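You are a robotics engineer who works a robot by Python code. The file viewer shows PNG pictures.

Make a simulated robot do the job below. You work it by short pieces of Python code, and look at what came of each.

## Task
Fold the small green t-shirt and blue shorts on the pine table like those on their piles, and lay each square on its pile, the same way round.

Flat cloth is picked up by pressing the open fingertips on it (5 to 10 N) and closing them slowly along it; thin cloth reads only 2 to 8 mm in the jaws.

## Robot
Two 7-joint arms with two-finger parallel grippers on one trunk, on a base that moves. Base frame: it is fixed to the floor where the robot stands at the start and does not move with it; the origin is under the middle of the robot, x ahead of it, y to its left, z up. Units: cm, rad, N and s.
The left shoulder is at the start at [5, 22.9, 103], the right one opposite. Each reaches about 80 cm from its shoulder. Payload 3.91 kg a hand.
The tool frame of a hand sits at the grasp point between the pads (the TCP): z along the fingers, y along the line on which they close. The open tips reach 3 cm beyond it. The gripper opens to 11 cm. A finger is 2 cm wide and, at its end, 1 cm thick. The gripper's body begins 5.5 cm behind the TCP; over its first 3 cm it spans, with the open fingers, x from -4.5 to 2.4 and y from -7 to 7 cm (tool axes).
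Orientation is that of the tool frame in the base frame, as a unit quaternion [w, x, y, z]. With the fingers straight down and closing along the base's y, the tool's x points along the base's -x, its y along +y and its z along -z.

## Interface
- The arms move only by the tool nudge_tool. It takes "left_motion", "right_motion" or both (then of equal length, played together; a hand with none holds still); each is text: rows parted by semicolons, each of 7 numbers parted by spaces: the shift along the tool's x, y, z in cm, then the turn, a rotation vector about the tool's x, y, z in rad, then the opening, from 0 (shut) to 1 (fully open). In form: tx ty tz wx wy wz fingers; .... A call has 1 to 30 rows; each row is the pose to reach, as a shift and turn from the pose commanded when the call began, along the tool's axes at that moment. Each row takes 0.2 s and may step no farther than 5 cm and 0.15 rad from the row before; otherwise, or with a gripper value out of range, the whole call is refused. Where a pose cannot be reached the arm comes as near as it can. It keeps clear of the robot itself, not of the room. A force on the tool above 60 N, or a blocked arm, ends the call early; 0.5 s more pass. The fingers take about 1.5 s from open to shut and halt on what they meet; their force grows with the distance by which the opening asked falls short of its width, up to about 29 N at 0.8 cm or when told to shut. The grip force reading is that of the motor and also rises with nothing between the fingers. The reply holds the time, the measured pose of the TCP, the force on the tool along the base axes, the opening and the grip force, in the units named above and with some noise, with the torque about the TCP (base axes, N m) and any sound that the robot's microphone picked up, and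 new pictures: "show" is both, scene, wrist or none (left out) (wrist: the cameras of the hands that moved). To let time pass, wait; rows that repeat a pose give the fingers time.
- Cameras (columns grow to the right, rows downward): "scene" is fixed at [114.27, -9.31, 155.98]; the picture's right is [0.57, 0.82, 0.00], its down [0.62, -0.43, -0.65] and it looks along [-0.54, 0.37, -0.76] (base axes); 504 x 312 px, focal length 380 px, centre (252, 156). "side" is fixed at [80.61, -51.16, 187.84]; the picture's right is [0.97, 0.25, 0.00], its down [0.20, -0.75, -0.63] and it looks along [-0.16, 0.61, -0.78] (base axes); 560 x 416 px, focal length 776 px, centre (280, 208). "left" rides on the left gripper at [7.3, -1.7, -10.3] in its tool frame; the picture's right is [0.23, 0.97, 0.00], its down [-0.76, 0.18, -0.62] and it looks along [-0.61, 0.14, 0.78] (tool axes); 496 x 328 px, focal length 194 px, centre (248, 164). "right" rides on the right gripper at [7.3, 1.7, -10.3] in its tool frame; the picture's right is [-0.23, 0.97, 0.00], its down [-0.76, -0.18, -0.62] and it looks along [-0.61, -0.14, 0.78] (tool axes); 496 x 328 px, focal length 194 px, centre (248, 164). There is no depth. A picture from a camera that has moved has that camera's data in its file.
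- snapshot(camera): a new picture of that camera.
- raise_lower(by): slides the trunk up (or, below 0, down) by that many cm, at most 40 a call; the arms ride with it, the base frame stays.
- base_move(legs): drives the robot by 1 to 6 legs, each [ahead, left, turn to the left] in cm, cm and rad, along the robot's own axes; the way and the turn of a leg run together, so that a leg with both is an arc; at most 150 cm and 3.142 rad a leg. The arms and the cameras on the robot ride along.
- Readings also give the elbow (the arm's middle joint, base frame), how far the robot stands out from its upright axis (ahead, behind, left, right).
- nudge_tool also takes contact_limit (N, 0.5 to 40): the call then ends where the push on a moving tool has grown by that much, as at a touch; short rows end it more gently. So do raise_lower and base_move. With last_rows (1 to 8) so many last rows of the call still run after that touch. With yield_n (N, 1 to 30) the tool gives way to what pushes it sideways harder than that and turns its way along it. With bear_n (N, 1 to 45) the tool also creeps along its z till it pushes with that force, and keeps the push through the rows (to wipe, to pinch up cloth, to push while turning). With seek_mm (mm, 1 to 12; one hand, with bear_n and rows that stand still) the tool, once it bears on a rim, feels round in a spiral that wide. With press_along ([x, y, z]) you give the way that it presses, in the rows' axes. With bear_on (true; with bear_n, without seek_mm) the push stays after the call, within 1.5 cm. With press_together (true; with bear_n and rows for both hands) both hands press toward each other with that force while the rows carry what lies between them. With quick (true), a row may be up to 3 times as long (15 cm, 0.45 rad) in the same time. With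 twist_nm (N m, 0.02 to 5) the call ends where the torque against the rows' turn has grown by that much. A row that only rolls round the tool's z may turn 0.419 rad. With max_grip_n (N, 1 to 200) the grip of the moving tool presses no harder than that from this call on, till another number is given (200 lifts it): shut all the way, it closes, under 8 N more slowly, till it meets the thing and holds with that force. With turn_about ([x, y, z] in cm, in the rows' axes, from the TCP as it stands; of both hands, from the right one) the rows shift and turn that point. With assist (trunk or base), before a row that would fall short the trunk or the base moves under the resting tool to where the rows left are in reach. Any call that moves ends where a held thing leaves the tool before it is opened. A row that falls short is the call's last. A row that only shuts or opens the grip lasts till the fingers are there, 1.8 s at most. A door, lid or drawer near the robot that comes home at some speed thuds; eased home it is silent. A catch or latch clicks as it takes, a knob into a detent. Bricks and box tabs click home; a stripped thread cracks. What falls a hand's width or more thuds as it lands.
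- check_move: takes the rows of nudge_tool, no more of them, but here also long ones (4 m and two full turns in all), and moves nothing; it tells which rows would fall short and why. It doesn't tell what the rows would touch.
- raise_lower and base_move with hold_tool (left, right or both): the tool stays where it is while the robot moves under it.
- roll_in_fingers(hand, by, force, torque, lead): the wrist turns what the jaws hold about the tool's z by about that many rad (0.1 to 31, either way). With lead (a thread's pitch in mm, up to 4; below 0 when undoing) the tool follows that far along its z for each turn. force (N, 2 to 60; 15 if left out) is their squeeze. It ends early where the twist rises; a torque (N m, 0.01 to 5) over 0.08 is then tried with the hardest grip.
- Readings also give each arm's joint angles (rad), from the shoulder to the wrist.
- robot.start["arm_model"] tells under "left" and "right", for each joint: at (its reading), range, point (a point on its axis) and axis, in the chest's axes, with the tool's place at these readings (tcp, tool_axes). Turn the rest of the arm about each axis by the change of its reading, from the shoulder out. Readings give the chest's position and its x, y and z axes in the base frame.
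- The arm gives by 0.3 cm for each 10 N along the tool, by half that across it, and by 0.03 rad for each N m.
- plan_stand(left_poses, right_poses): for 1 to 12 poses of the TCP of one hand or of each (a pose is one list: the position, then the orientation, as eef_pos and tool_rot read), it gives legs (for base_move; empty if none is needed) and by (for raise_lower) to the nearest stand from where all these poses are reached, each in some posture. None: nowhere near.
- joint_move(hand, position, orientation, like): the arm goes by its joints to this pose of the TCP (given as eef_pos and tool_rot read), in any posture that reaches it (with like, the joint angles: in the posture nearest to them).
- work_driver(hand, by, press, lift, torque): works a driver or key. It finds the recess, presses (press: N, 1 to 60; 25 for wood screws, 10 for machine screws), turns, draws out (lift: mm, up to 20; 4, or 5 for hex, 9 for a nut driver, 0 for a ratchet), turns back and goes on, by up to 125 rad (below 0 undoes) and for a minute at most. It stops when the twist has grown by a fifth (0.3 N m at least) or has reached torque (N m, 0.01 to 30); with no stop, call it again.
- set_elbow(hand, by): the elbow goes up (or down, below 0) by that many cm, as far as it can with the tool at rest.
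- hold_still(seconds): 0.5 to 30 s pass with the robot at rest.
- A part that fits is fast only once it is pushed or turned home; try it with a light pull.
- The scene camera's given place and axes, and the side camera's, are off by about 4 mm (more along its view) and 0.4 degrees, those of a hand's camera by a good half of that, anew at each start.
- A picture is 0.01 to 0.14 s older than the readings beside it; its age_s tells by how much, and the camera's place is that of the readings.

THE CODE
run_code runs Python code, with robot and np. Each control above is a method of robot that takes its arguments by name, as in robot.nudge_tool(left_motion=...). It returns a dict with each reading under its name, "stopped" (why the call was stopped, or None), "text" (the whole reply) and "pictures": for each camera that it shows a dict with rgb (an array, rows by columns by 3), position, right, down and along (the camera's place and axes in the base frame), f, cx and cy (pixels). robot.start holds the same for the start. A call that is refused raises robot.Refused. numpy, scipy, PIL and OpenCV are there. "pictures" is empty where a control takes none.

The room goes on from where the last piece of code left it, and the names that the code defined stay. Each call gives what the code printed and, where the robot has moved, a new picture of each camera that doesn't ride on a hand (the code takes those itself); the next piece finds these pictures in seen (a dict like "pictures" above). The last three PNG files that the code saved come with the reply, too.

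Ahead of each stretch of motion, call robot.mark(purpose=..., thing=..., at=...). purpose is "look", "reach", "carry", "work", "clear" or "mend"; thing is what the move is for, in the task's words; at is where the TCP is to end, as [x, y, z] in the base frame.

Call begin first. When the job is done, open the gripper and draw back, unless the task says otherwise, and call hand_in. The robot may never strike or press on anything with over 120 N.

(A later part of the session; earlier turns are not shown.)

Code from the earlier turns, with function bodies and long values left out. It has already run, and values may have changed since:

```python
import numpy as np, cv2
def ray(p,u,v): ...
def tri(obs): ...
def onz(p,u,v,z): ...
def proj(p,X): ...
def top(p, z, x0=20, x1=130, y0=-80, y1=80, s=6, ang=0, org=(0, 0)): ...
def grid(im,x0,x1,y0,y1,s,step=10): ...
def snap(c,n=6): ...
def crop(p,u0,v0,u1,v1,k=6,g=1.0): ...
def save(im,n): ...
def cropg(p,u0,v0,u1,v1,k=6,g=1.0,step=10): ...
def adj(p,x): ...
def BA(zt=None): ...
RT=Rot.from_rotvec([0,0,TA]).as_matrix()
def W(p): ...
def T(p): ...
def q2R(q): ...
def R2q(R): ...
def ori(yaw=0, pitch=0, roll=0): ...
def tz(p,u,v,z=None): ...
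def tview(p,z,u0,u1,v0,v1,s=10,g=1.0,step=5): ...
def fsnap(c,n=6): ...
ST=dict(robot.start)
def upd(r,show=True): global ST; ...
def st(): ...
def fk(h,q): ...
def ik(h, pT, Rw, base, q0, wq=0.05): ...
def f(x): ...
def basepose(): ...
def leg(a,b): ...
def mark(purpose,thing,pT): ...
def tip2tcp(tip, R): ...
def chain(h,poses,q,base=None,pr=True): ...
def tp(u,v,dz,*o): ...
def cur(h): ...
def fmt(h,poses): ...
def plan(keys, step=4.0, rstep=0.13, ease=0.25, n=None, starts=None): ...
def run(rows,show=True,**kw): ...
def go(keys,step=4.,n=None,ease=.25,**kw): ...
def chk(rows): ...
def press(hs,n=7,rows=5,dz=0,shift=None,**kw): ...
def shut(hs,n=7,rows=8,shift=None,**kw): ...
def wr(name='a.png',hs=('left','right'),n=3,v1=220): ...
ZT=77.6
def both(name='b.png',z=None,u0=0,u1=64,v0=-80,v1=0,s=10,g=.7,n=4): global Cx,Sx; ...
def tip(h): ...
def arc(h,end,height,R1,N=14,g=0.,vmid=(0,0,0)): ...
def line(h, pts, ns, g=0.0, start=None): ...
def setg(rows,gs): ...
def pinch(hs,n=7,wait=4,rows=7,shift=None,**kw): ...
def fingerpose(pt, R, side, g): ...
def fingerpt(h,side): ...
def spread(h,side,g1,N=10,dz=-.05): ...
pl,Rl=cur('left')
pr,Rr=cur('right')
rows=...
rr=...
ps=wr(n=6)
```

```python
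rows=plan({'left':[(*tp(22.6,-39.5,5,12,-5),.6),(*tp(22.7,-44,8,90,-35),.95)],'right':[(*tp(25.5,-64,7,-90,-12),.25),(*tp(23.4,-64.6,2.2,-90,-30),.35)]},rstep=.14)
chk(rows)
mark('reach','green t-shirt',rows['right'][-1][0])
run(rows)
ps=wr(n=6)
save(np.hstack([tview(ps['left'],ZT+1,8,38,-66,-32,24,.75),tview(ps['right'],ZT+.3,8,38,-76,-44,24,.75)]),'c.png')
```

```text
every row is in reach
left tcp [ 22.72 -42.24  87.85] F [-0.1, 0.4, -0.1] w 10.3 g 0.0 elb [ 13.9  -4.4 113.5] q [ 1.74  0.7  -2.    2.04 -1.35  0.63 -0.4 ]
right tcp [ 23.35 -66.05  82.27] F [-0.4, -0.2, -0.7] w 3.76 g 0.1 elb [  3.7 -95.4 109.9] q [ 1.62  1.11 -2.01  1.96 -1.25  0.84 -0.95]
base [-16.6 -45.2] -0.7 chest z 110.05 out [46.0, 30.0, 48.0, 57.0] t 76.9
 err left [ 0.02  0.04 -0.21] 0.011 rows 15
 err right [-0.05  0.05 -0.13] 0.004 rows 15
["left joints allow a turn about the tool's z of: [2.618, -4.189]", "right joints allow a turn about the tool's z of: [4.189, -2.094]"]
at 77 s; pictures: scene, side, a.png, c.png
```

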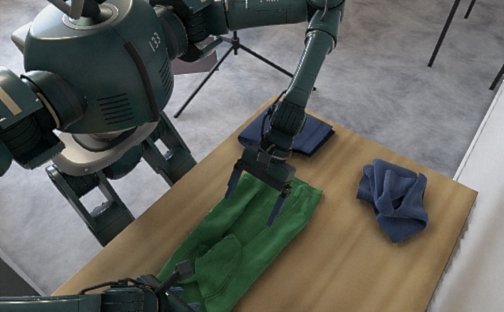

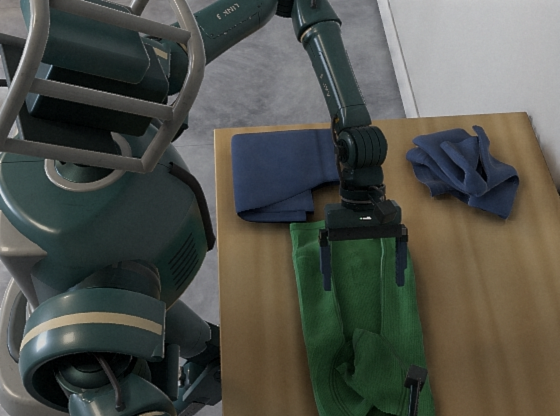

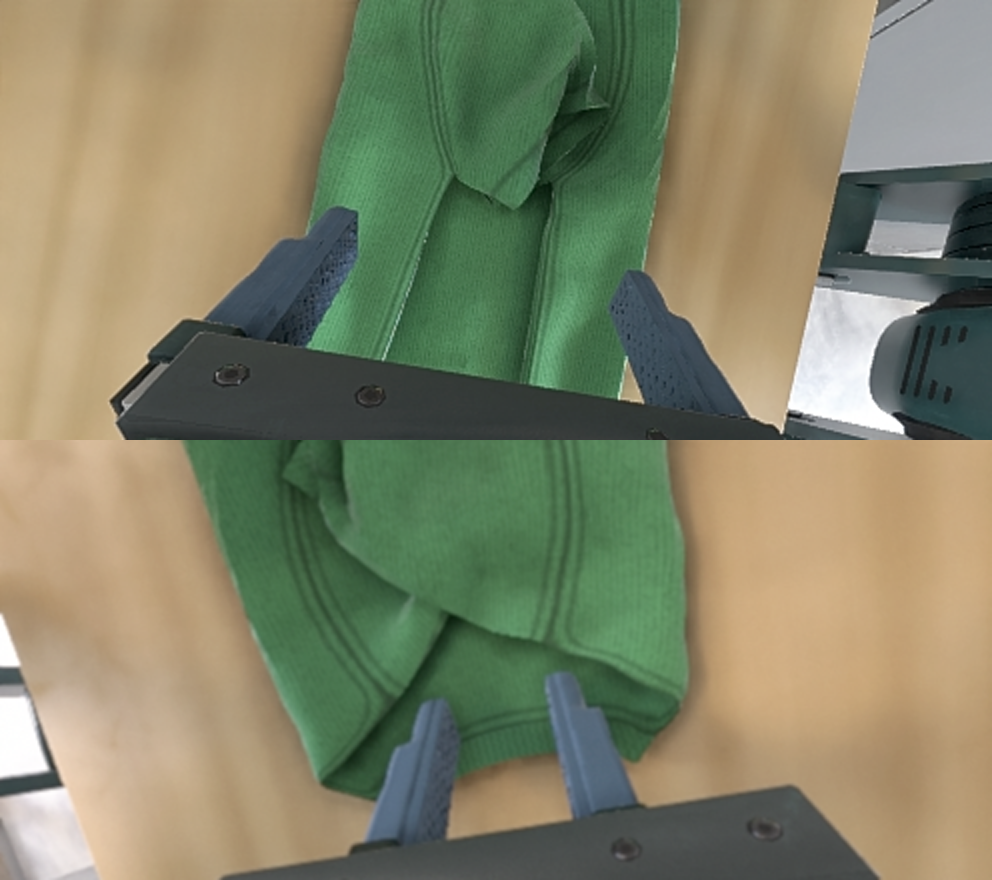

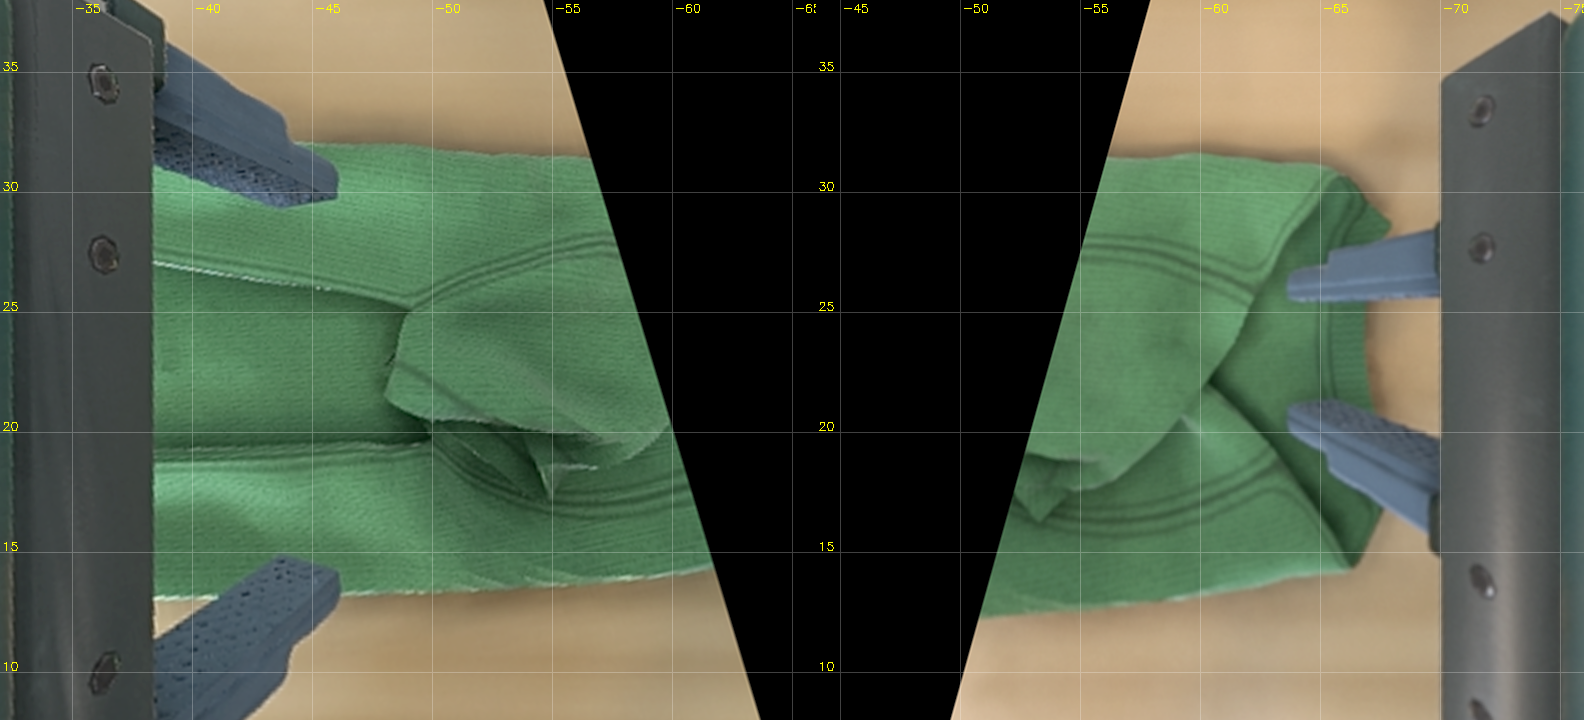

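```python
rr=line('right',[((23.4,-65.0,ZT+1.15),ori(-90,-30))],[2],g=.35)
mark('work','green t-shirt',rr[-1][0]-[0,0,.4])
run({'right':rr},show=False)
r=pinch(['right'],7,5,8,press_along=[-.5,0,.866])
ps=wr(hs=('right',),n=4)
```

```text
left tcp [ 22.68 -42.23  87.87] F [0.0, 0.2, -0.3] w 10.3 g 0.1 elb [ 13.9  -4.4 113.5] q [ 1.74  0.7  -2.    2.04 -1.35  0.64 -0.4 ]
right tcp [ 23.53 -66.53  81.01] F [0.8, -0.3, 7.7] w 0.23 g 29.0 elb [  3.6 -95.4 109.3] q [ 1.58  1.11 -2.    1.93 -1.25  0.81 -0.99]
base [-16.6 -45.2] -0.7 chest z 110.05 out [46.0, 30.0, 48.0, 57.0] t 81.6
 err right [ 0.11  0.01 -0.4 ] 0.008 rows 13
["right joints allow a turn about the tool's z of: [4.189, -1.92]"]
at 82 s; pictures: scene, side, a.png
```

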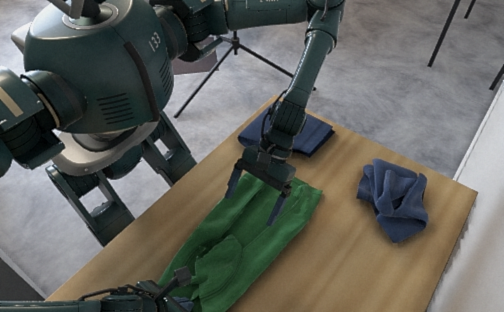

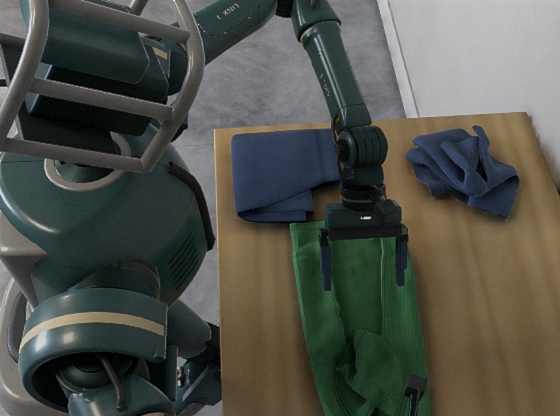

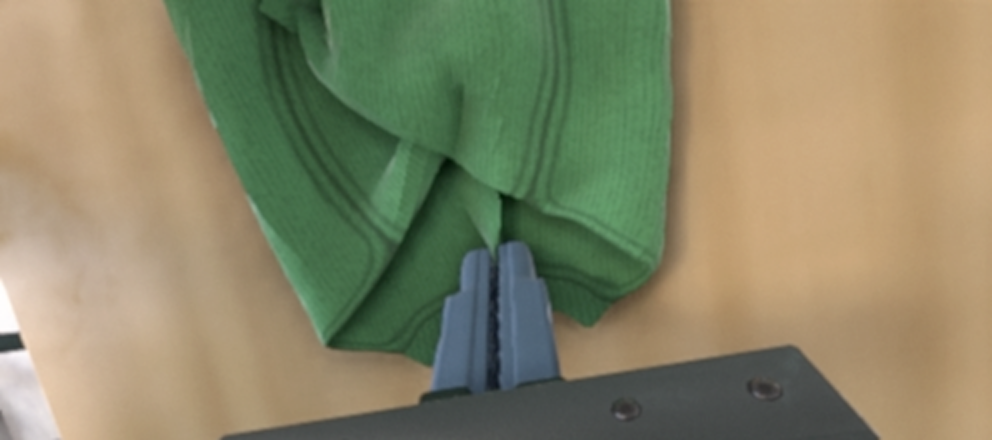

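```python
rows=plan({'right':[(*tp(23.5,-68,1.8,-90,-28),0),(*tp(23.6,-75,1.8,-90,-22),0)],'left':[(*tp(22.8,-47,7,90,-38),.97),(*tp(23,-53,4,90,-40),1.)]},step=2.)
chk(rows)
mark('carry','green t-shirt',rows['right'][-1][0])
run(rows)
ps=wr(n=4);both(v0=-80,v1=-25,s=14,z=78.2,u0=5,u1=45)
save(np.hstack([tview(ps['left'],ZT+1,8,38,-76,-42,24,.75),tview(ps['right'],ZT+.3,8,38,-86,-54,24,.75)]),'c.png')
```

```text
every row is in reach
left tcp [ 23.02 -51.08  83.81] F [-0.2, 0.0, 0.1] w 10.92 g 0.1 elb [ 18.3 -12.2 111.2] q [ 1.64  0.41 -2.04  1.87 -1.49  0.45 -0.22]
right tcp [ 23.55 -76.13  81.97] F [-0.2, 0.4, -0.6] w 0.23 g 28.2 elb [ -0.6 -97.5 109.9] q [ 1.64  1.26 -2.    1.87 -1.29  1.04 -1.12]
base [-16.6 -45.2] -0.7 chest z 109.94 out [46.0, 30.0, 40.0, 58.0] t 83.5
 err right [-0.05 -0.   -0.21] 0.013 rows 6
 err left [ 0.02 -0.   -0.09] 0.006 rows 6
["left joints allow a turn about the tool's z of: [2.793, -5.411]", "right joints allow a turn about the tool's z of: [4.189, -1.745]"]
at 84 s; pictures: scene, side, a.png, b.png, c.png
```

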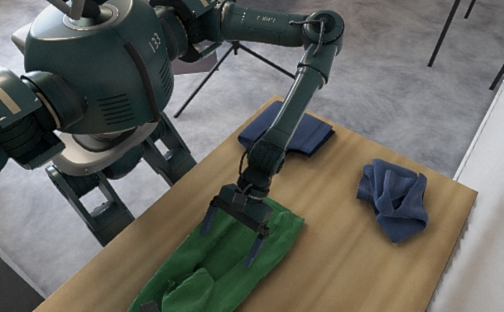

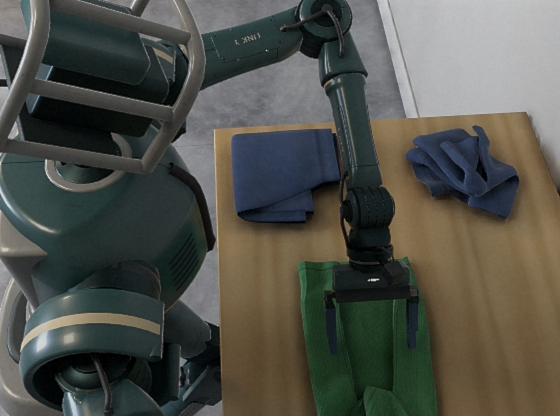

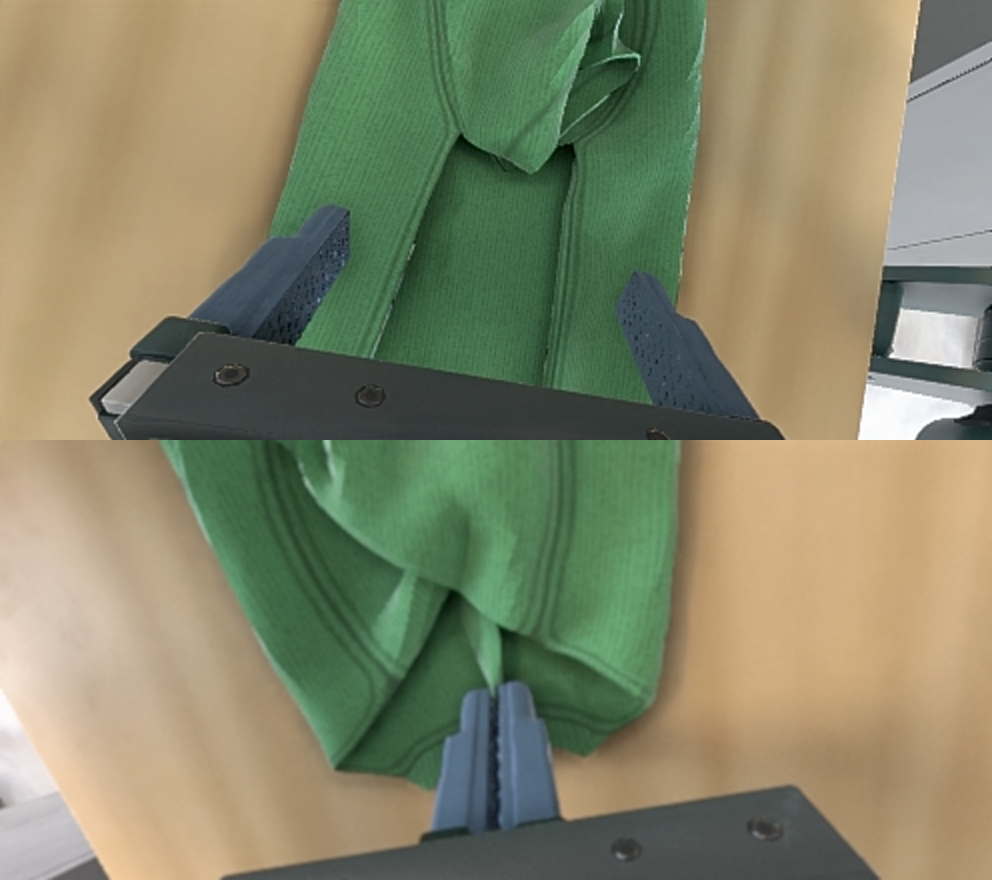

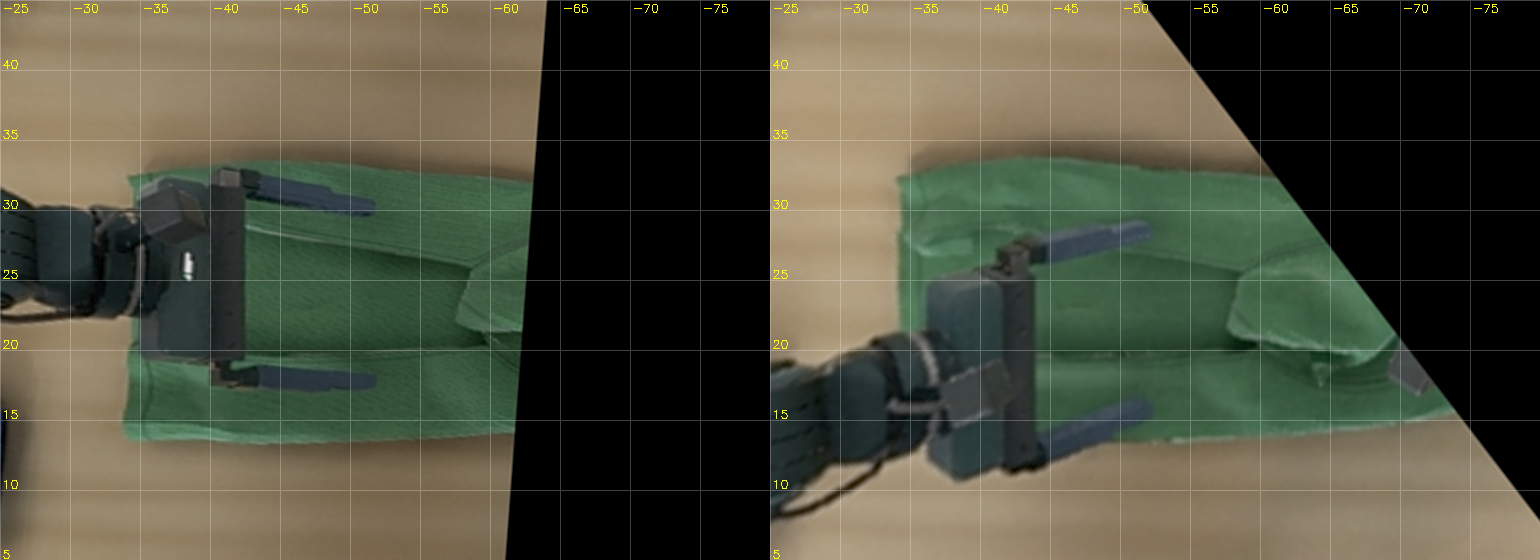

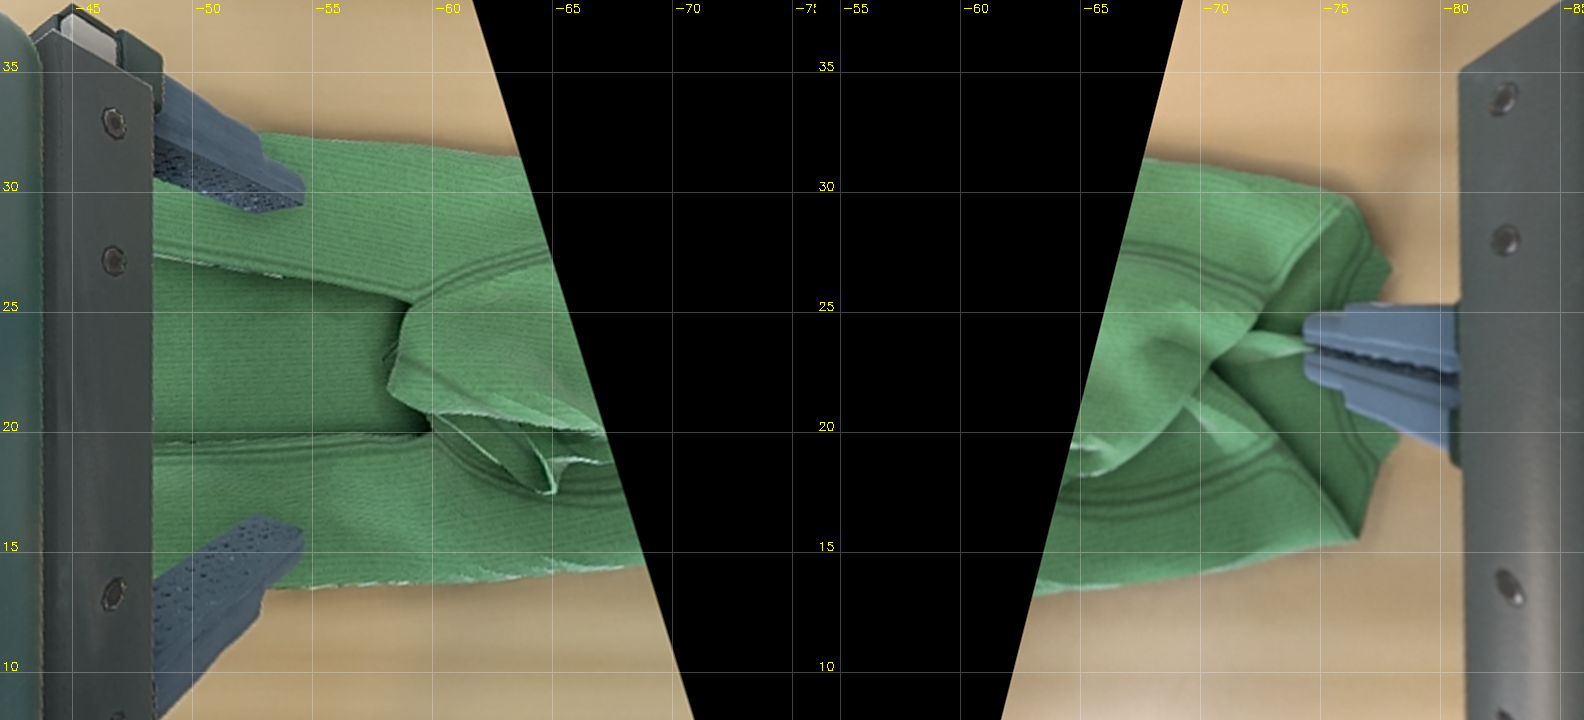

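```python
rl=line('left',[((23,-53.2,ZT+1.6),ori(90,-46))],[3],g=1.)
mark('reach','green t-shirt',rl[-1][0])
run({'left':rl},show=False)
press(['left'],5,4,bear_on=True,press_along=[-.72,0,.69])
pts=[];phis=np.radians([8,18,30,42,54,65,74,80])
for ph in phis:
    rad=20.2-.9*np.sin(ph)
    pts.append(((23.5,-54.8-rad*np.cos(ph),ZT+1.0+rad*np.sin(ph)),ori(-90,-22+32*ph/phis[-1])))
rr=line('right',pts,[2]*len(pts));chk({'right':rr})
mark('work','green t-shirt',rr[-1][0])
run({'right':rr})
ps=wr(n=3)
```

```text
left tcp [ 23.04 -51.    80.83] F [-1.4, 0.6, 5.2] w 10.89 g 0.0 elb [ 17.7 -10.9 107.4] q [ 1.51  0.45 -2.03  1.83 -1.5   0.33 -0.34]
right tcp [ 23.52 -76.08  81.98] F [0.0, 0.3, -0.7] w 0.23 g 29.1 elb [ -0.6 -97.4 109.9] q [ 1.64  1.26 -2.    1.87 -1.29  1.04 -1.12]
base [-16.6 -45.2] -0.7 chest z 109.96 out [46.0, 30.0, 42.0, 58.0] t 85.5
 err left [ 0.02  0.02 -0.46] 0.006 rows 4
["left joints allow a turn about the tool's z of: [2.618, -5.76]"]
every row is in reach
left tcp [ 23.05 -51.02  80.83] F [-1.3, 1.2, 4.8] w 10.89 g 0.0 elb [ 17.7 -10.9 107.4] q [ 1.51  0.45 -2.03  1.83 -1.5   0.33 -0.34]
right tcp [ 23.41 -57.72 100.63] F [0.2, 0.0, -0.6] w 0.23 g 29.2 elb [ 13.  -82.5 122.7] q [ 2.07  0.52 -1.84  1.9  -1.22  1.6  -0.3 ]
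base [-16.6 -45.2] -0.7 chest z 110.0 out [46.0, 30.0, 42.0, 43.0] t 89.2
 err right [-0.09 -0.08  0.06] 0.008 rows 16
["right joints allow a turn about the tool's z of: [3.665, -2.793]"]
at 90 s; pictures: scene, side, a.png
```

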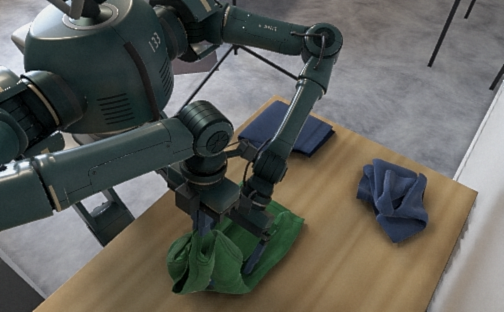

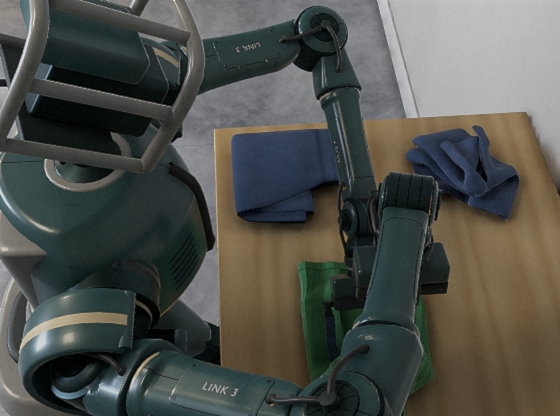

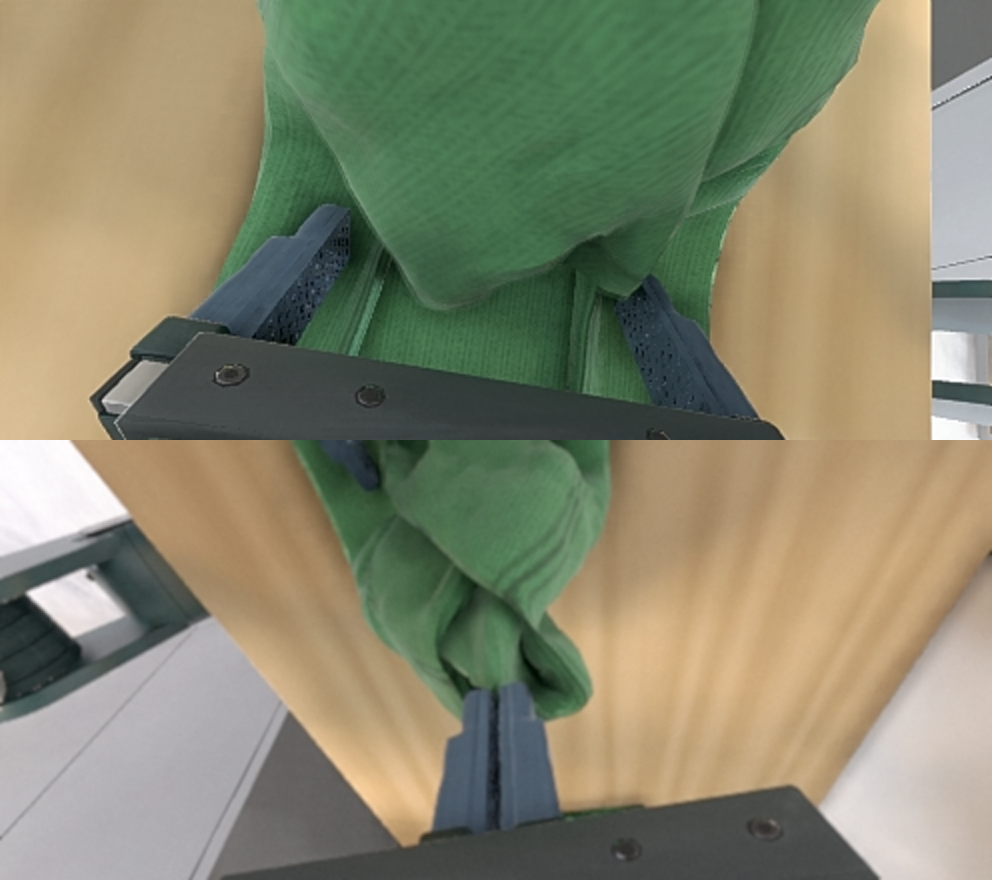

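```python
Cx=fsnap('scene',10);ps={h:snap(h,8) for h in('left','right')}
save(np.hstack([crop(Cx,150,185,320,310,6,.55),crop(ps['right'],160,0,320,170,4.412,.7)[:750]]),'a.png')
```

```text
at 90 s; pictures: a.png
```

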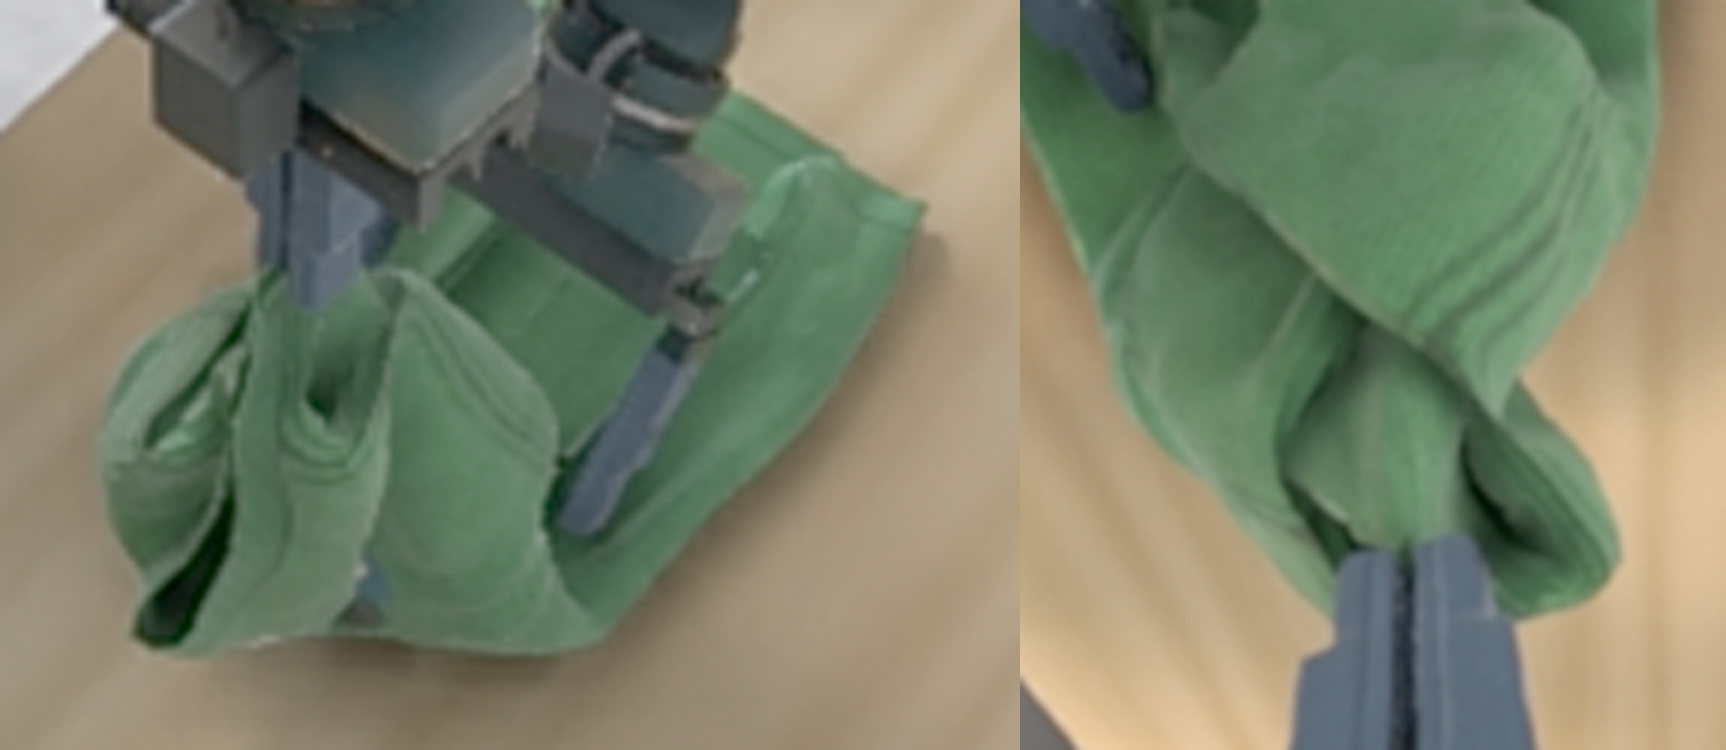

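```python
kl=plan({'left':[(*tp(23,-49.5,4.5,90,-46),1.),(*tp(24,-36,9,90,-38),.8),(*tp(29,-8,15,90,-15),.4)]},step=3.6,ease=.2)['left']
n0=4
rr=line('right',[((23.4,-54.5,ZT+20.0),ori(-90,14)),((23.3,-37.3,ZT+3.6),ori(-90,35))],[n0+2,14])
kl=kl+[kl[-1]]*(len(rr)-len(kl));print(len(kl),len(rr))
rows={'left':kl,'right':rr};chk(rows)
mark('work','green t-shirt',rr[-1][0])
run(rows)
ps=wr(n=3);both(v0=-70,v1=-20,s=16,z=79.5,u0=5,u1=45,n=6)
```

```text
20 20
right hand would fall short: row 20 (row 20: joint 2, 6 at its end (1 is at the shoulder); short by 1.1 cm and 0.017 rad; no clear posture reaches the last pose from here; it does with the base 10.0 cm ahead and 0.0 to the left and the trunk moved by -15.0; with assist the robot looks for a place from which the rows are in reach)
left tcp [28.97 -7.22 95.3 ] F [-0.1, 0.0, 0.0] w 4.36 g 0.1 elb [  0.3   6.2 113.4] q [ 1.91  1.26 -1.89  1.62 -1.22  1.49 -1.22]
right tcp [ 23.36 -36.34  84.28] F [0.3, 0.3, -0.3] w 0.23 g 28.8 elb [ 15.7 -54.4 104.5] q [ 1.38 -0.41 -1.7   0.96 -1.8   2.01 -0.21]
base [-16.6 -45.2] -0.7 chest z 110.11 out [50.0, 30.0, 58.0, 30.0] t 94.9
 err left [-0.03  0.   -0.2 ] 0.007 rows 20
 err right [ 0.06 -0.76  0.62] 0.019 rows 20
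['right hand out of reach, approached as far as the arm can: row 20 (row 20: joint 2, 6 at its end (1 is at the shoulder); short by 1.1 cm and 0.017 rad)', "left joints allow a turn about the tool's z of: [1.745, -4.189]", "right joints allow a turn about the tool's z of: [3.142, -2.793]"]
at 98 s; pictures: scene, side, a.png, b.png
```

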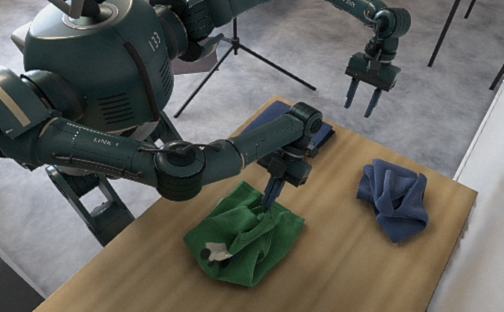

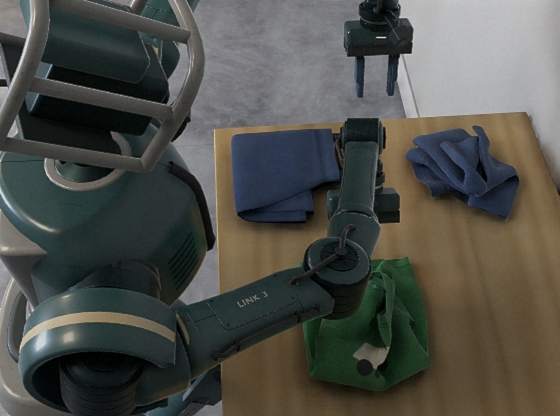

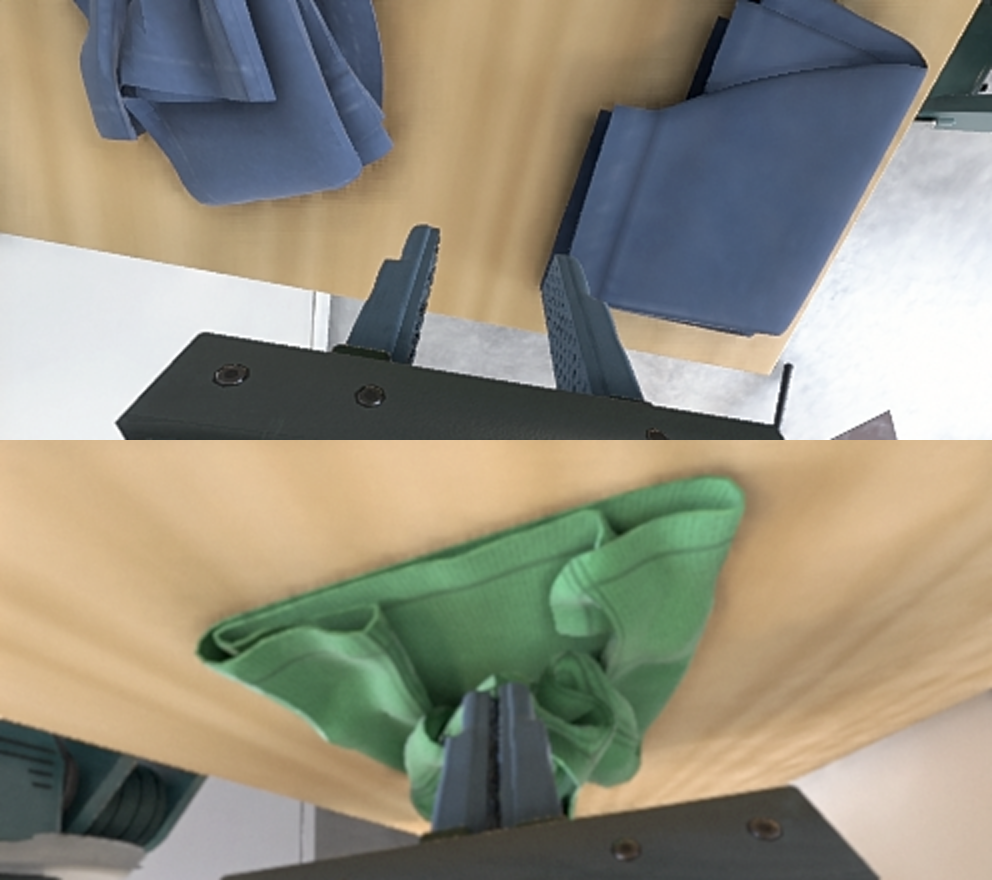

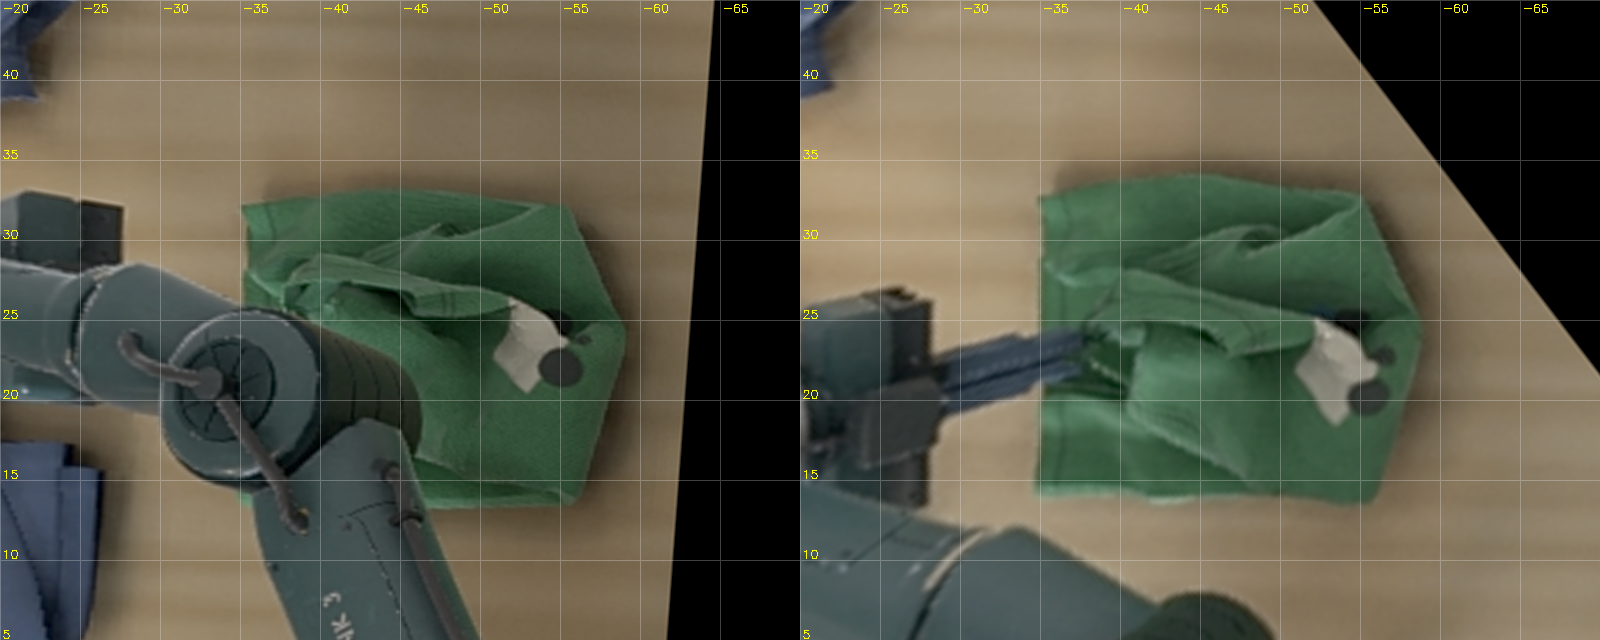

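```python
t0=tip('right');print(t0)
rr=line('right',[((23.3,-37.5,ZT+3.0),ori(-90,24)),((23.3,-36.8,ZT+3.0),ori(-90,22)),((23.3,-36,ZT+8),ori(-90,12)),((21,-42,ZT+15),ori(-90,0))],[2,3,3,4])
rr=setg(rr,[0,0,.1,.2,.3]+[.35]*7);chk({'right':rr})
mark('clear','green t-shirt',rr[-1][0])
run({'right':rr})
ps=wr(hs=('right',),n=10);both(v0=-70,v1=-20,s=16,z=79.5,u0=5,u1=45,n=8)
save(tview(ps['right'],ZT+2,8,38,-64,-30,28,.75),'c.png')
```

```text
[ 23.35508246 -38.01680007  81.79207287]
every row is in reach
left tcp [28.96 -7.2  95.29] F [0.1, 0.2, -0.2] w 4.36 g 0.1 elb [  0.3   6.2 113.3] q [ 1.91  1.26 -1.89  1.61 -1.22  1.49 -1.22]
right tcp [ 20.95 -42.    95.67] F [0.0, 0.5, -0.5] w 3.83 g 0.1 elb [ 19.4 -71.7 110.4] q [ 1.57  0.16 -1.43  1.76 -1.54  1.71  0.02]
base [-16.6 -45.2] -0.7 chest z 110.03 out [50.0, 30.0, 58.0, 31.0] t 103.7
 err right [-0.05  0.    0.07] 0.004 rows 12
["right joints allow a turn about the tool's z of: [2.967, -2.967]"]
at 104 s; pictures: scene, side, a.png, b.png, c.png
```

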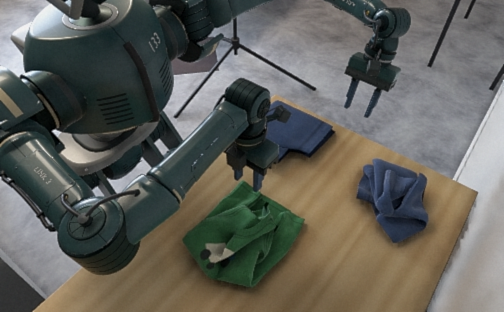

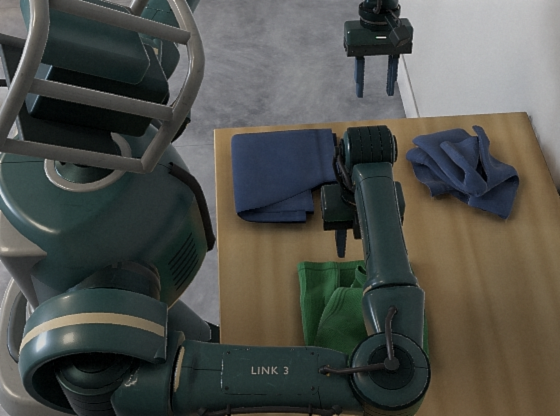

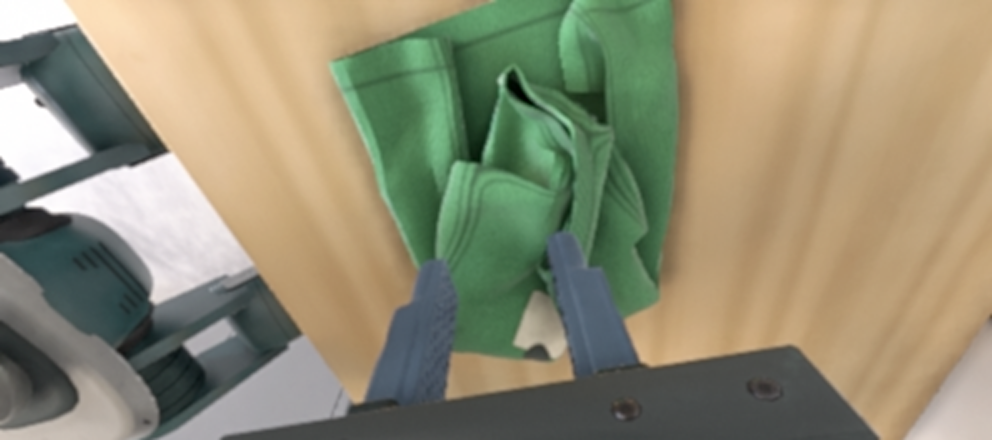

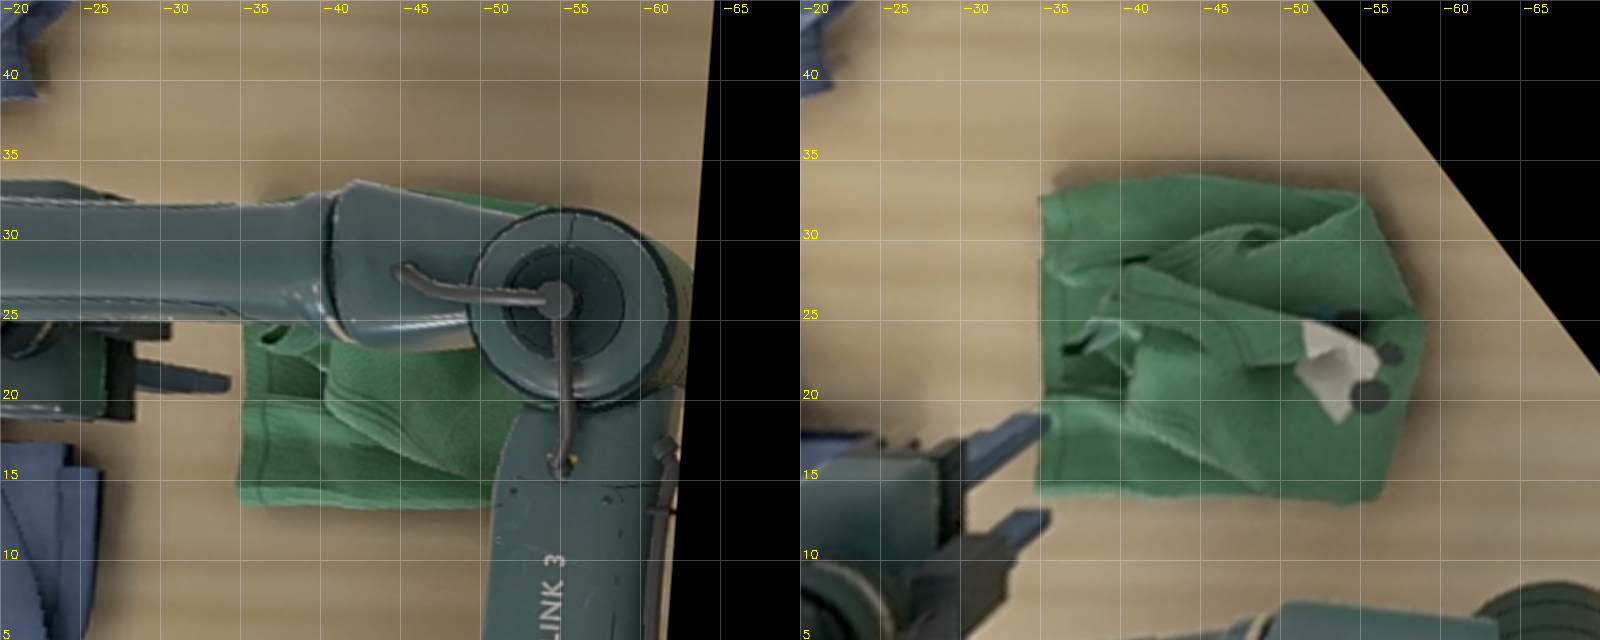

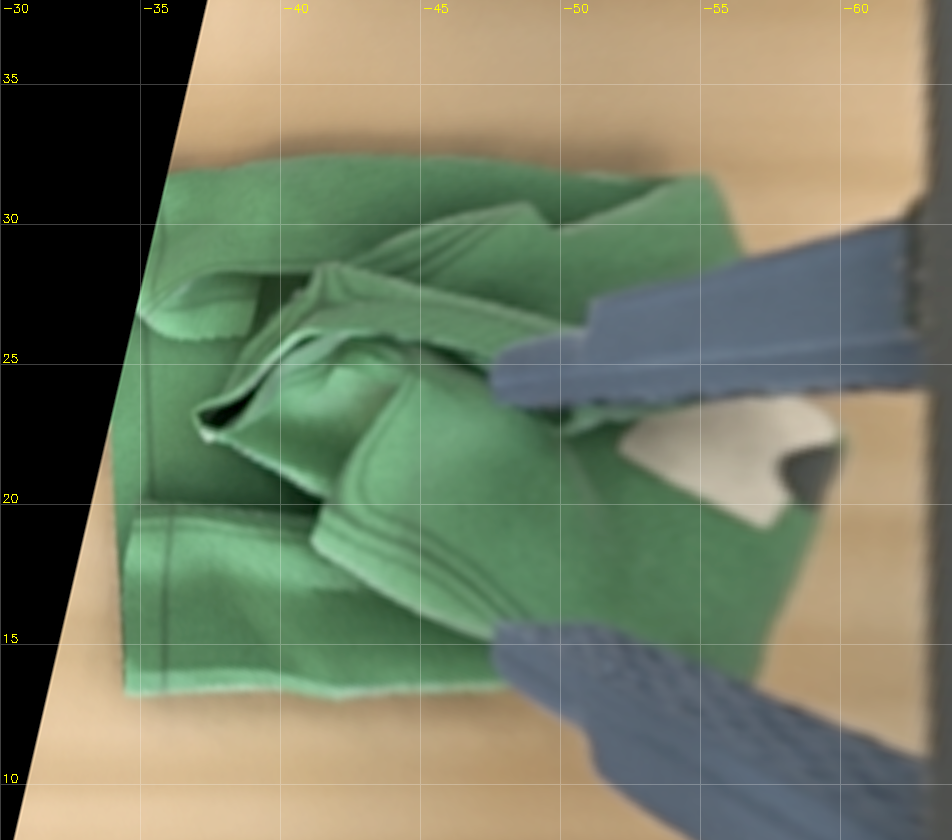

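```python
Cx=fsnap('scene',14);R5=snap('right',14)
save(np.hstack([cropg(Cx,175,172,315,295,7,.55),cropg(R5,195,15,345,187,5,.7)[:860]]) if False else np.hstack([cropg(Cx,175,172,315,295,7,.55)[:860],cropg(R5,195,15,345,187,5,.7)]),'a.png')
```

```text
at 104 s; pictures: a.png
```

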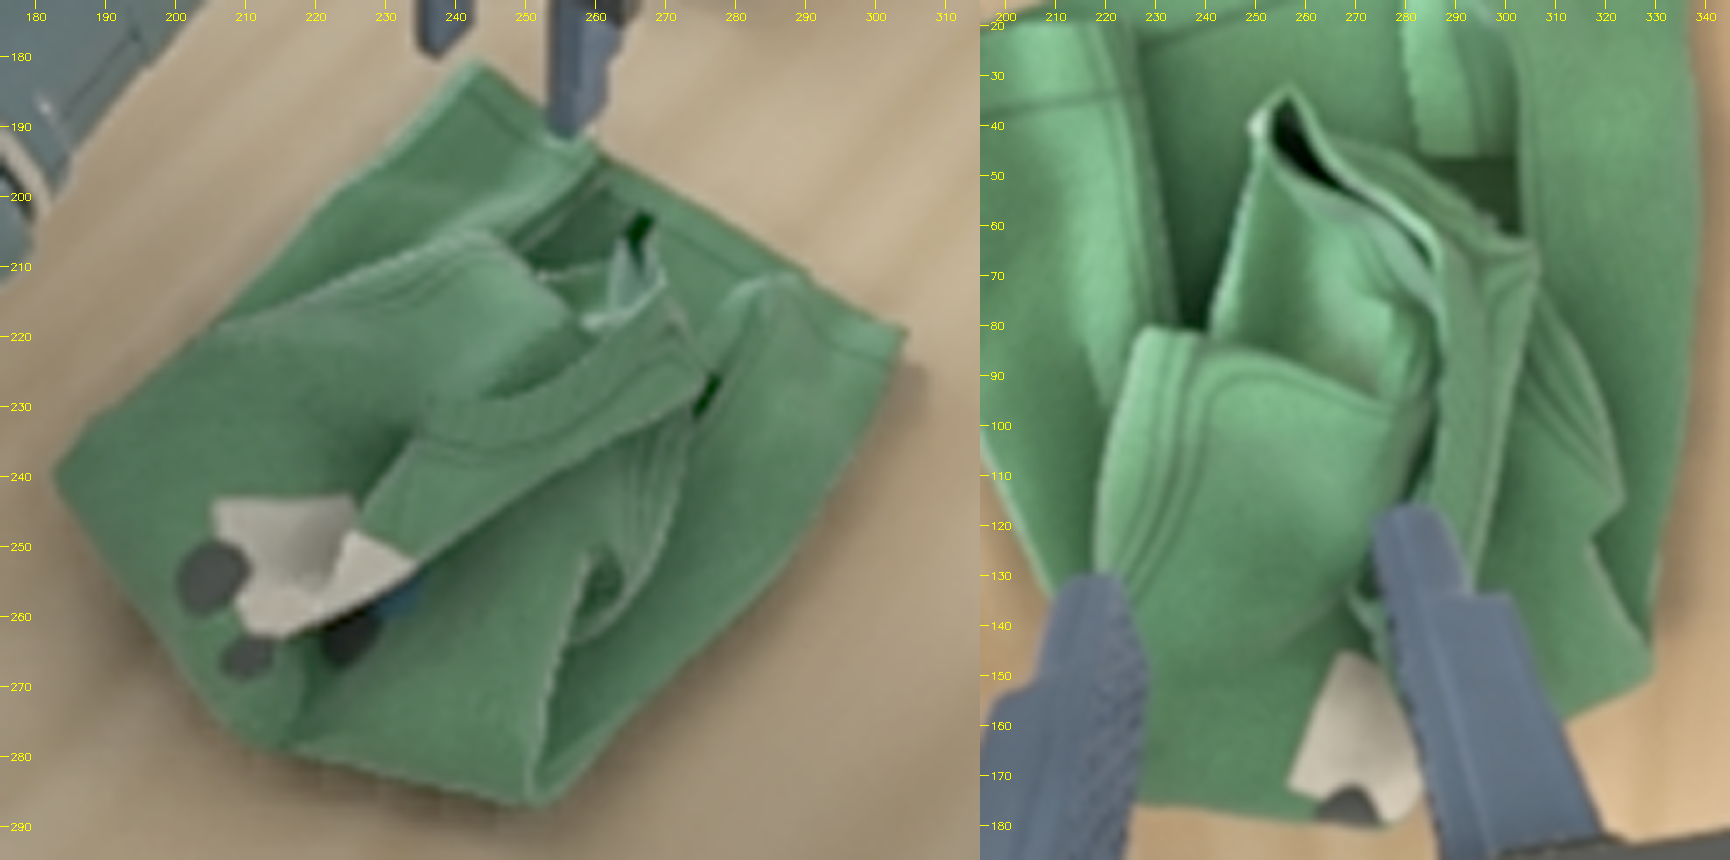

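```python
for nm,a,b in [('near sh pt',(243,205),(228,80)),('far corner',(277.5,225.5),(306,63)),('remnant',(267,203),(256,33)),('print',(205.5,243),(257,172)),('far tip',(269.5,211),(286,65)),('dome end',(257,219),(277,96)),('farfold',(256,264),(324,114)),('hemnear',(243,180.5),(166,31))]:
    X,res=tri([(Cx,*a),(R5,*b)]);print(nm,(T(X)-[0,0,ZT]).round(1),res)
```

```text
near sh pt [ 18.9 -40.9   2.5] [0.15 0.15]
far corner [ 28.6 -40.9   3. ] [0.33 0.33]
remnant [ 23.2 -36.9   2.4] [0.02 0.02]
print [ 19.7 -54.6   5. ] [0.07 0.07]
far tip [ 25.8 -40.1   5.4] [0.19 0.19]
dome end [ 24.6 -43.3   5. ] [0.3 0.3]
farfold [ 30.6 -49.8   0.6] [0.74 0.74]
hemnear [ 13.5 -34.4   1.3] [0.36 0.36]
at 104 s; pictures: none, as the robot has not moved
```

```python
rr=line('right',[((21.9,-43.5,ZT+7),ori(-90,0,-8)),((22.1,-43.6,ZT+2.1),ori(-90,0,-10))],[3,4],g=.38)
mark('mend','green t-shirt',rr[-1][0])
rr+=[(rr[-1][0],rr[-1][1],g) for g in (.32,.25,.18,.1,0,0)]
run({'right':rr})
ps=wr(hs=('right',),n=6);Cx=fsnap('scene',6)
save(crop(Cx,175,165,315,295,6,.55),'b.png')
```

```text
left tcp [28.97 -7.22 95.31] F [-0.1, 0.0, -0.2] w 4.36 g 0.0 elb [  0.3   6.2 113.3] q [ 1.91  1.26 -1.89  1.61 -1.22  1.49 -1.22]
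right tcp [ 22.62 -43.65  82.57] F [0.1, 0.4, 0.0] w 0.2 g 14.5 elb [ 18.5 -72.6 102.9] q [ 1.34  0.19 -1.57  1.58 -1.63  1.57 -0.19]
base [-16.6 -45.2] -0.7 chest z 110.03 out [50.0, 30.0, 58.0, 32.0] t 112.4
 err right [-0.   -0.05 -0.08] 0.005 rows 13
["right joints allow a turn about the tool's z of: [3.142, -2.793]"]
at 113 s; pictures: scene, side, a.png, b.png
```

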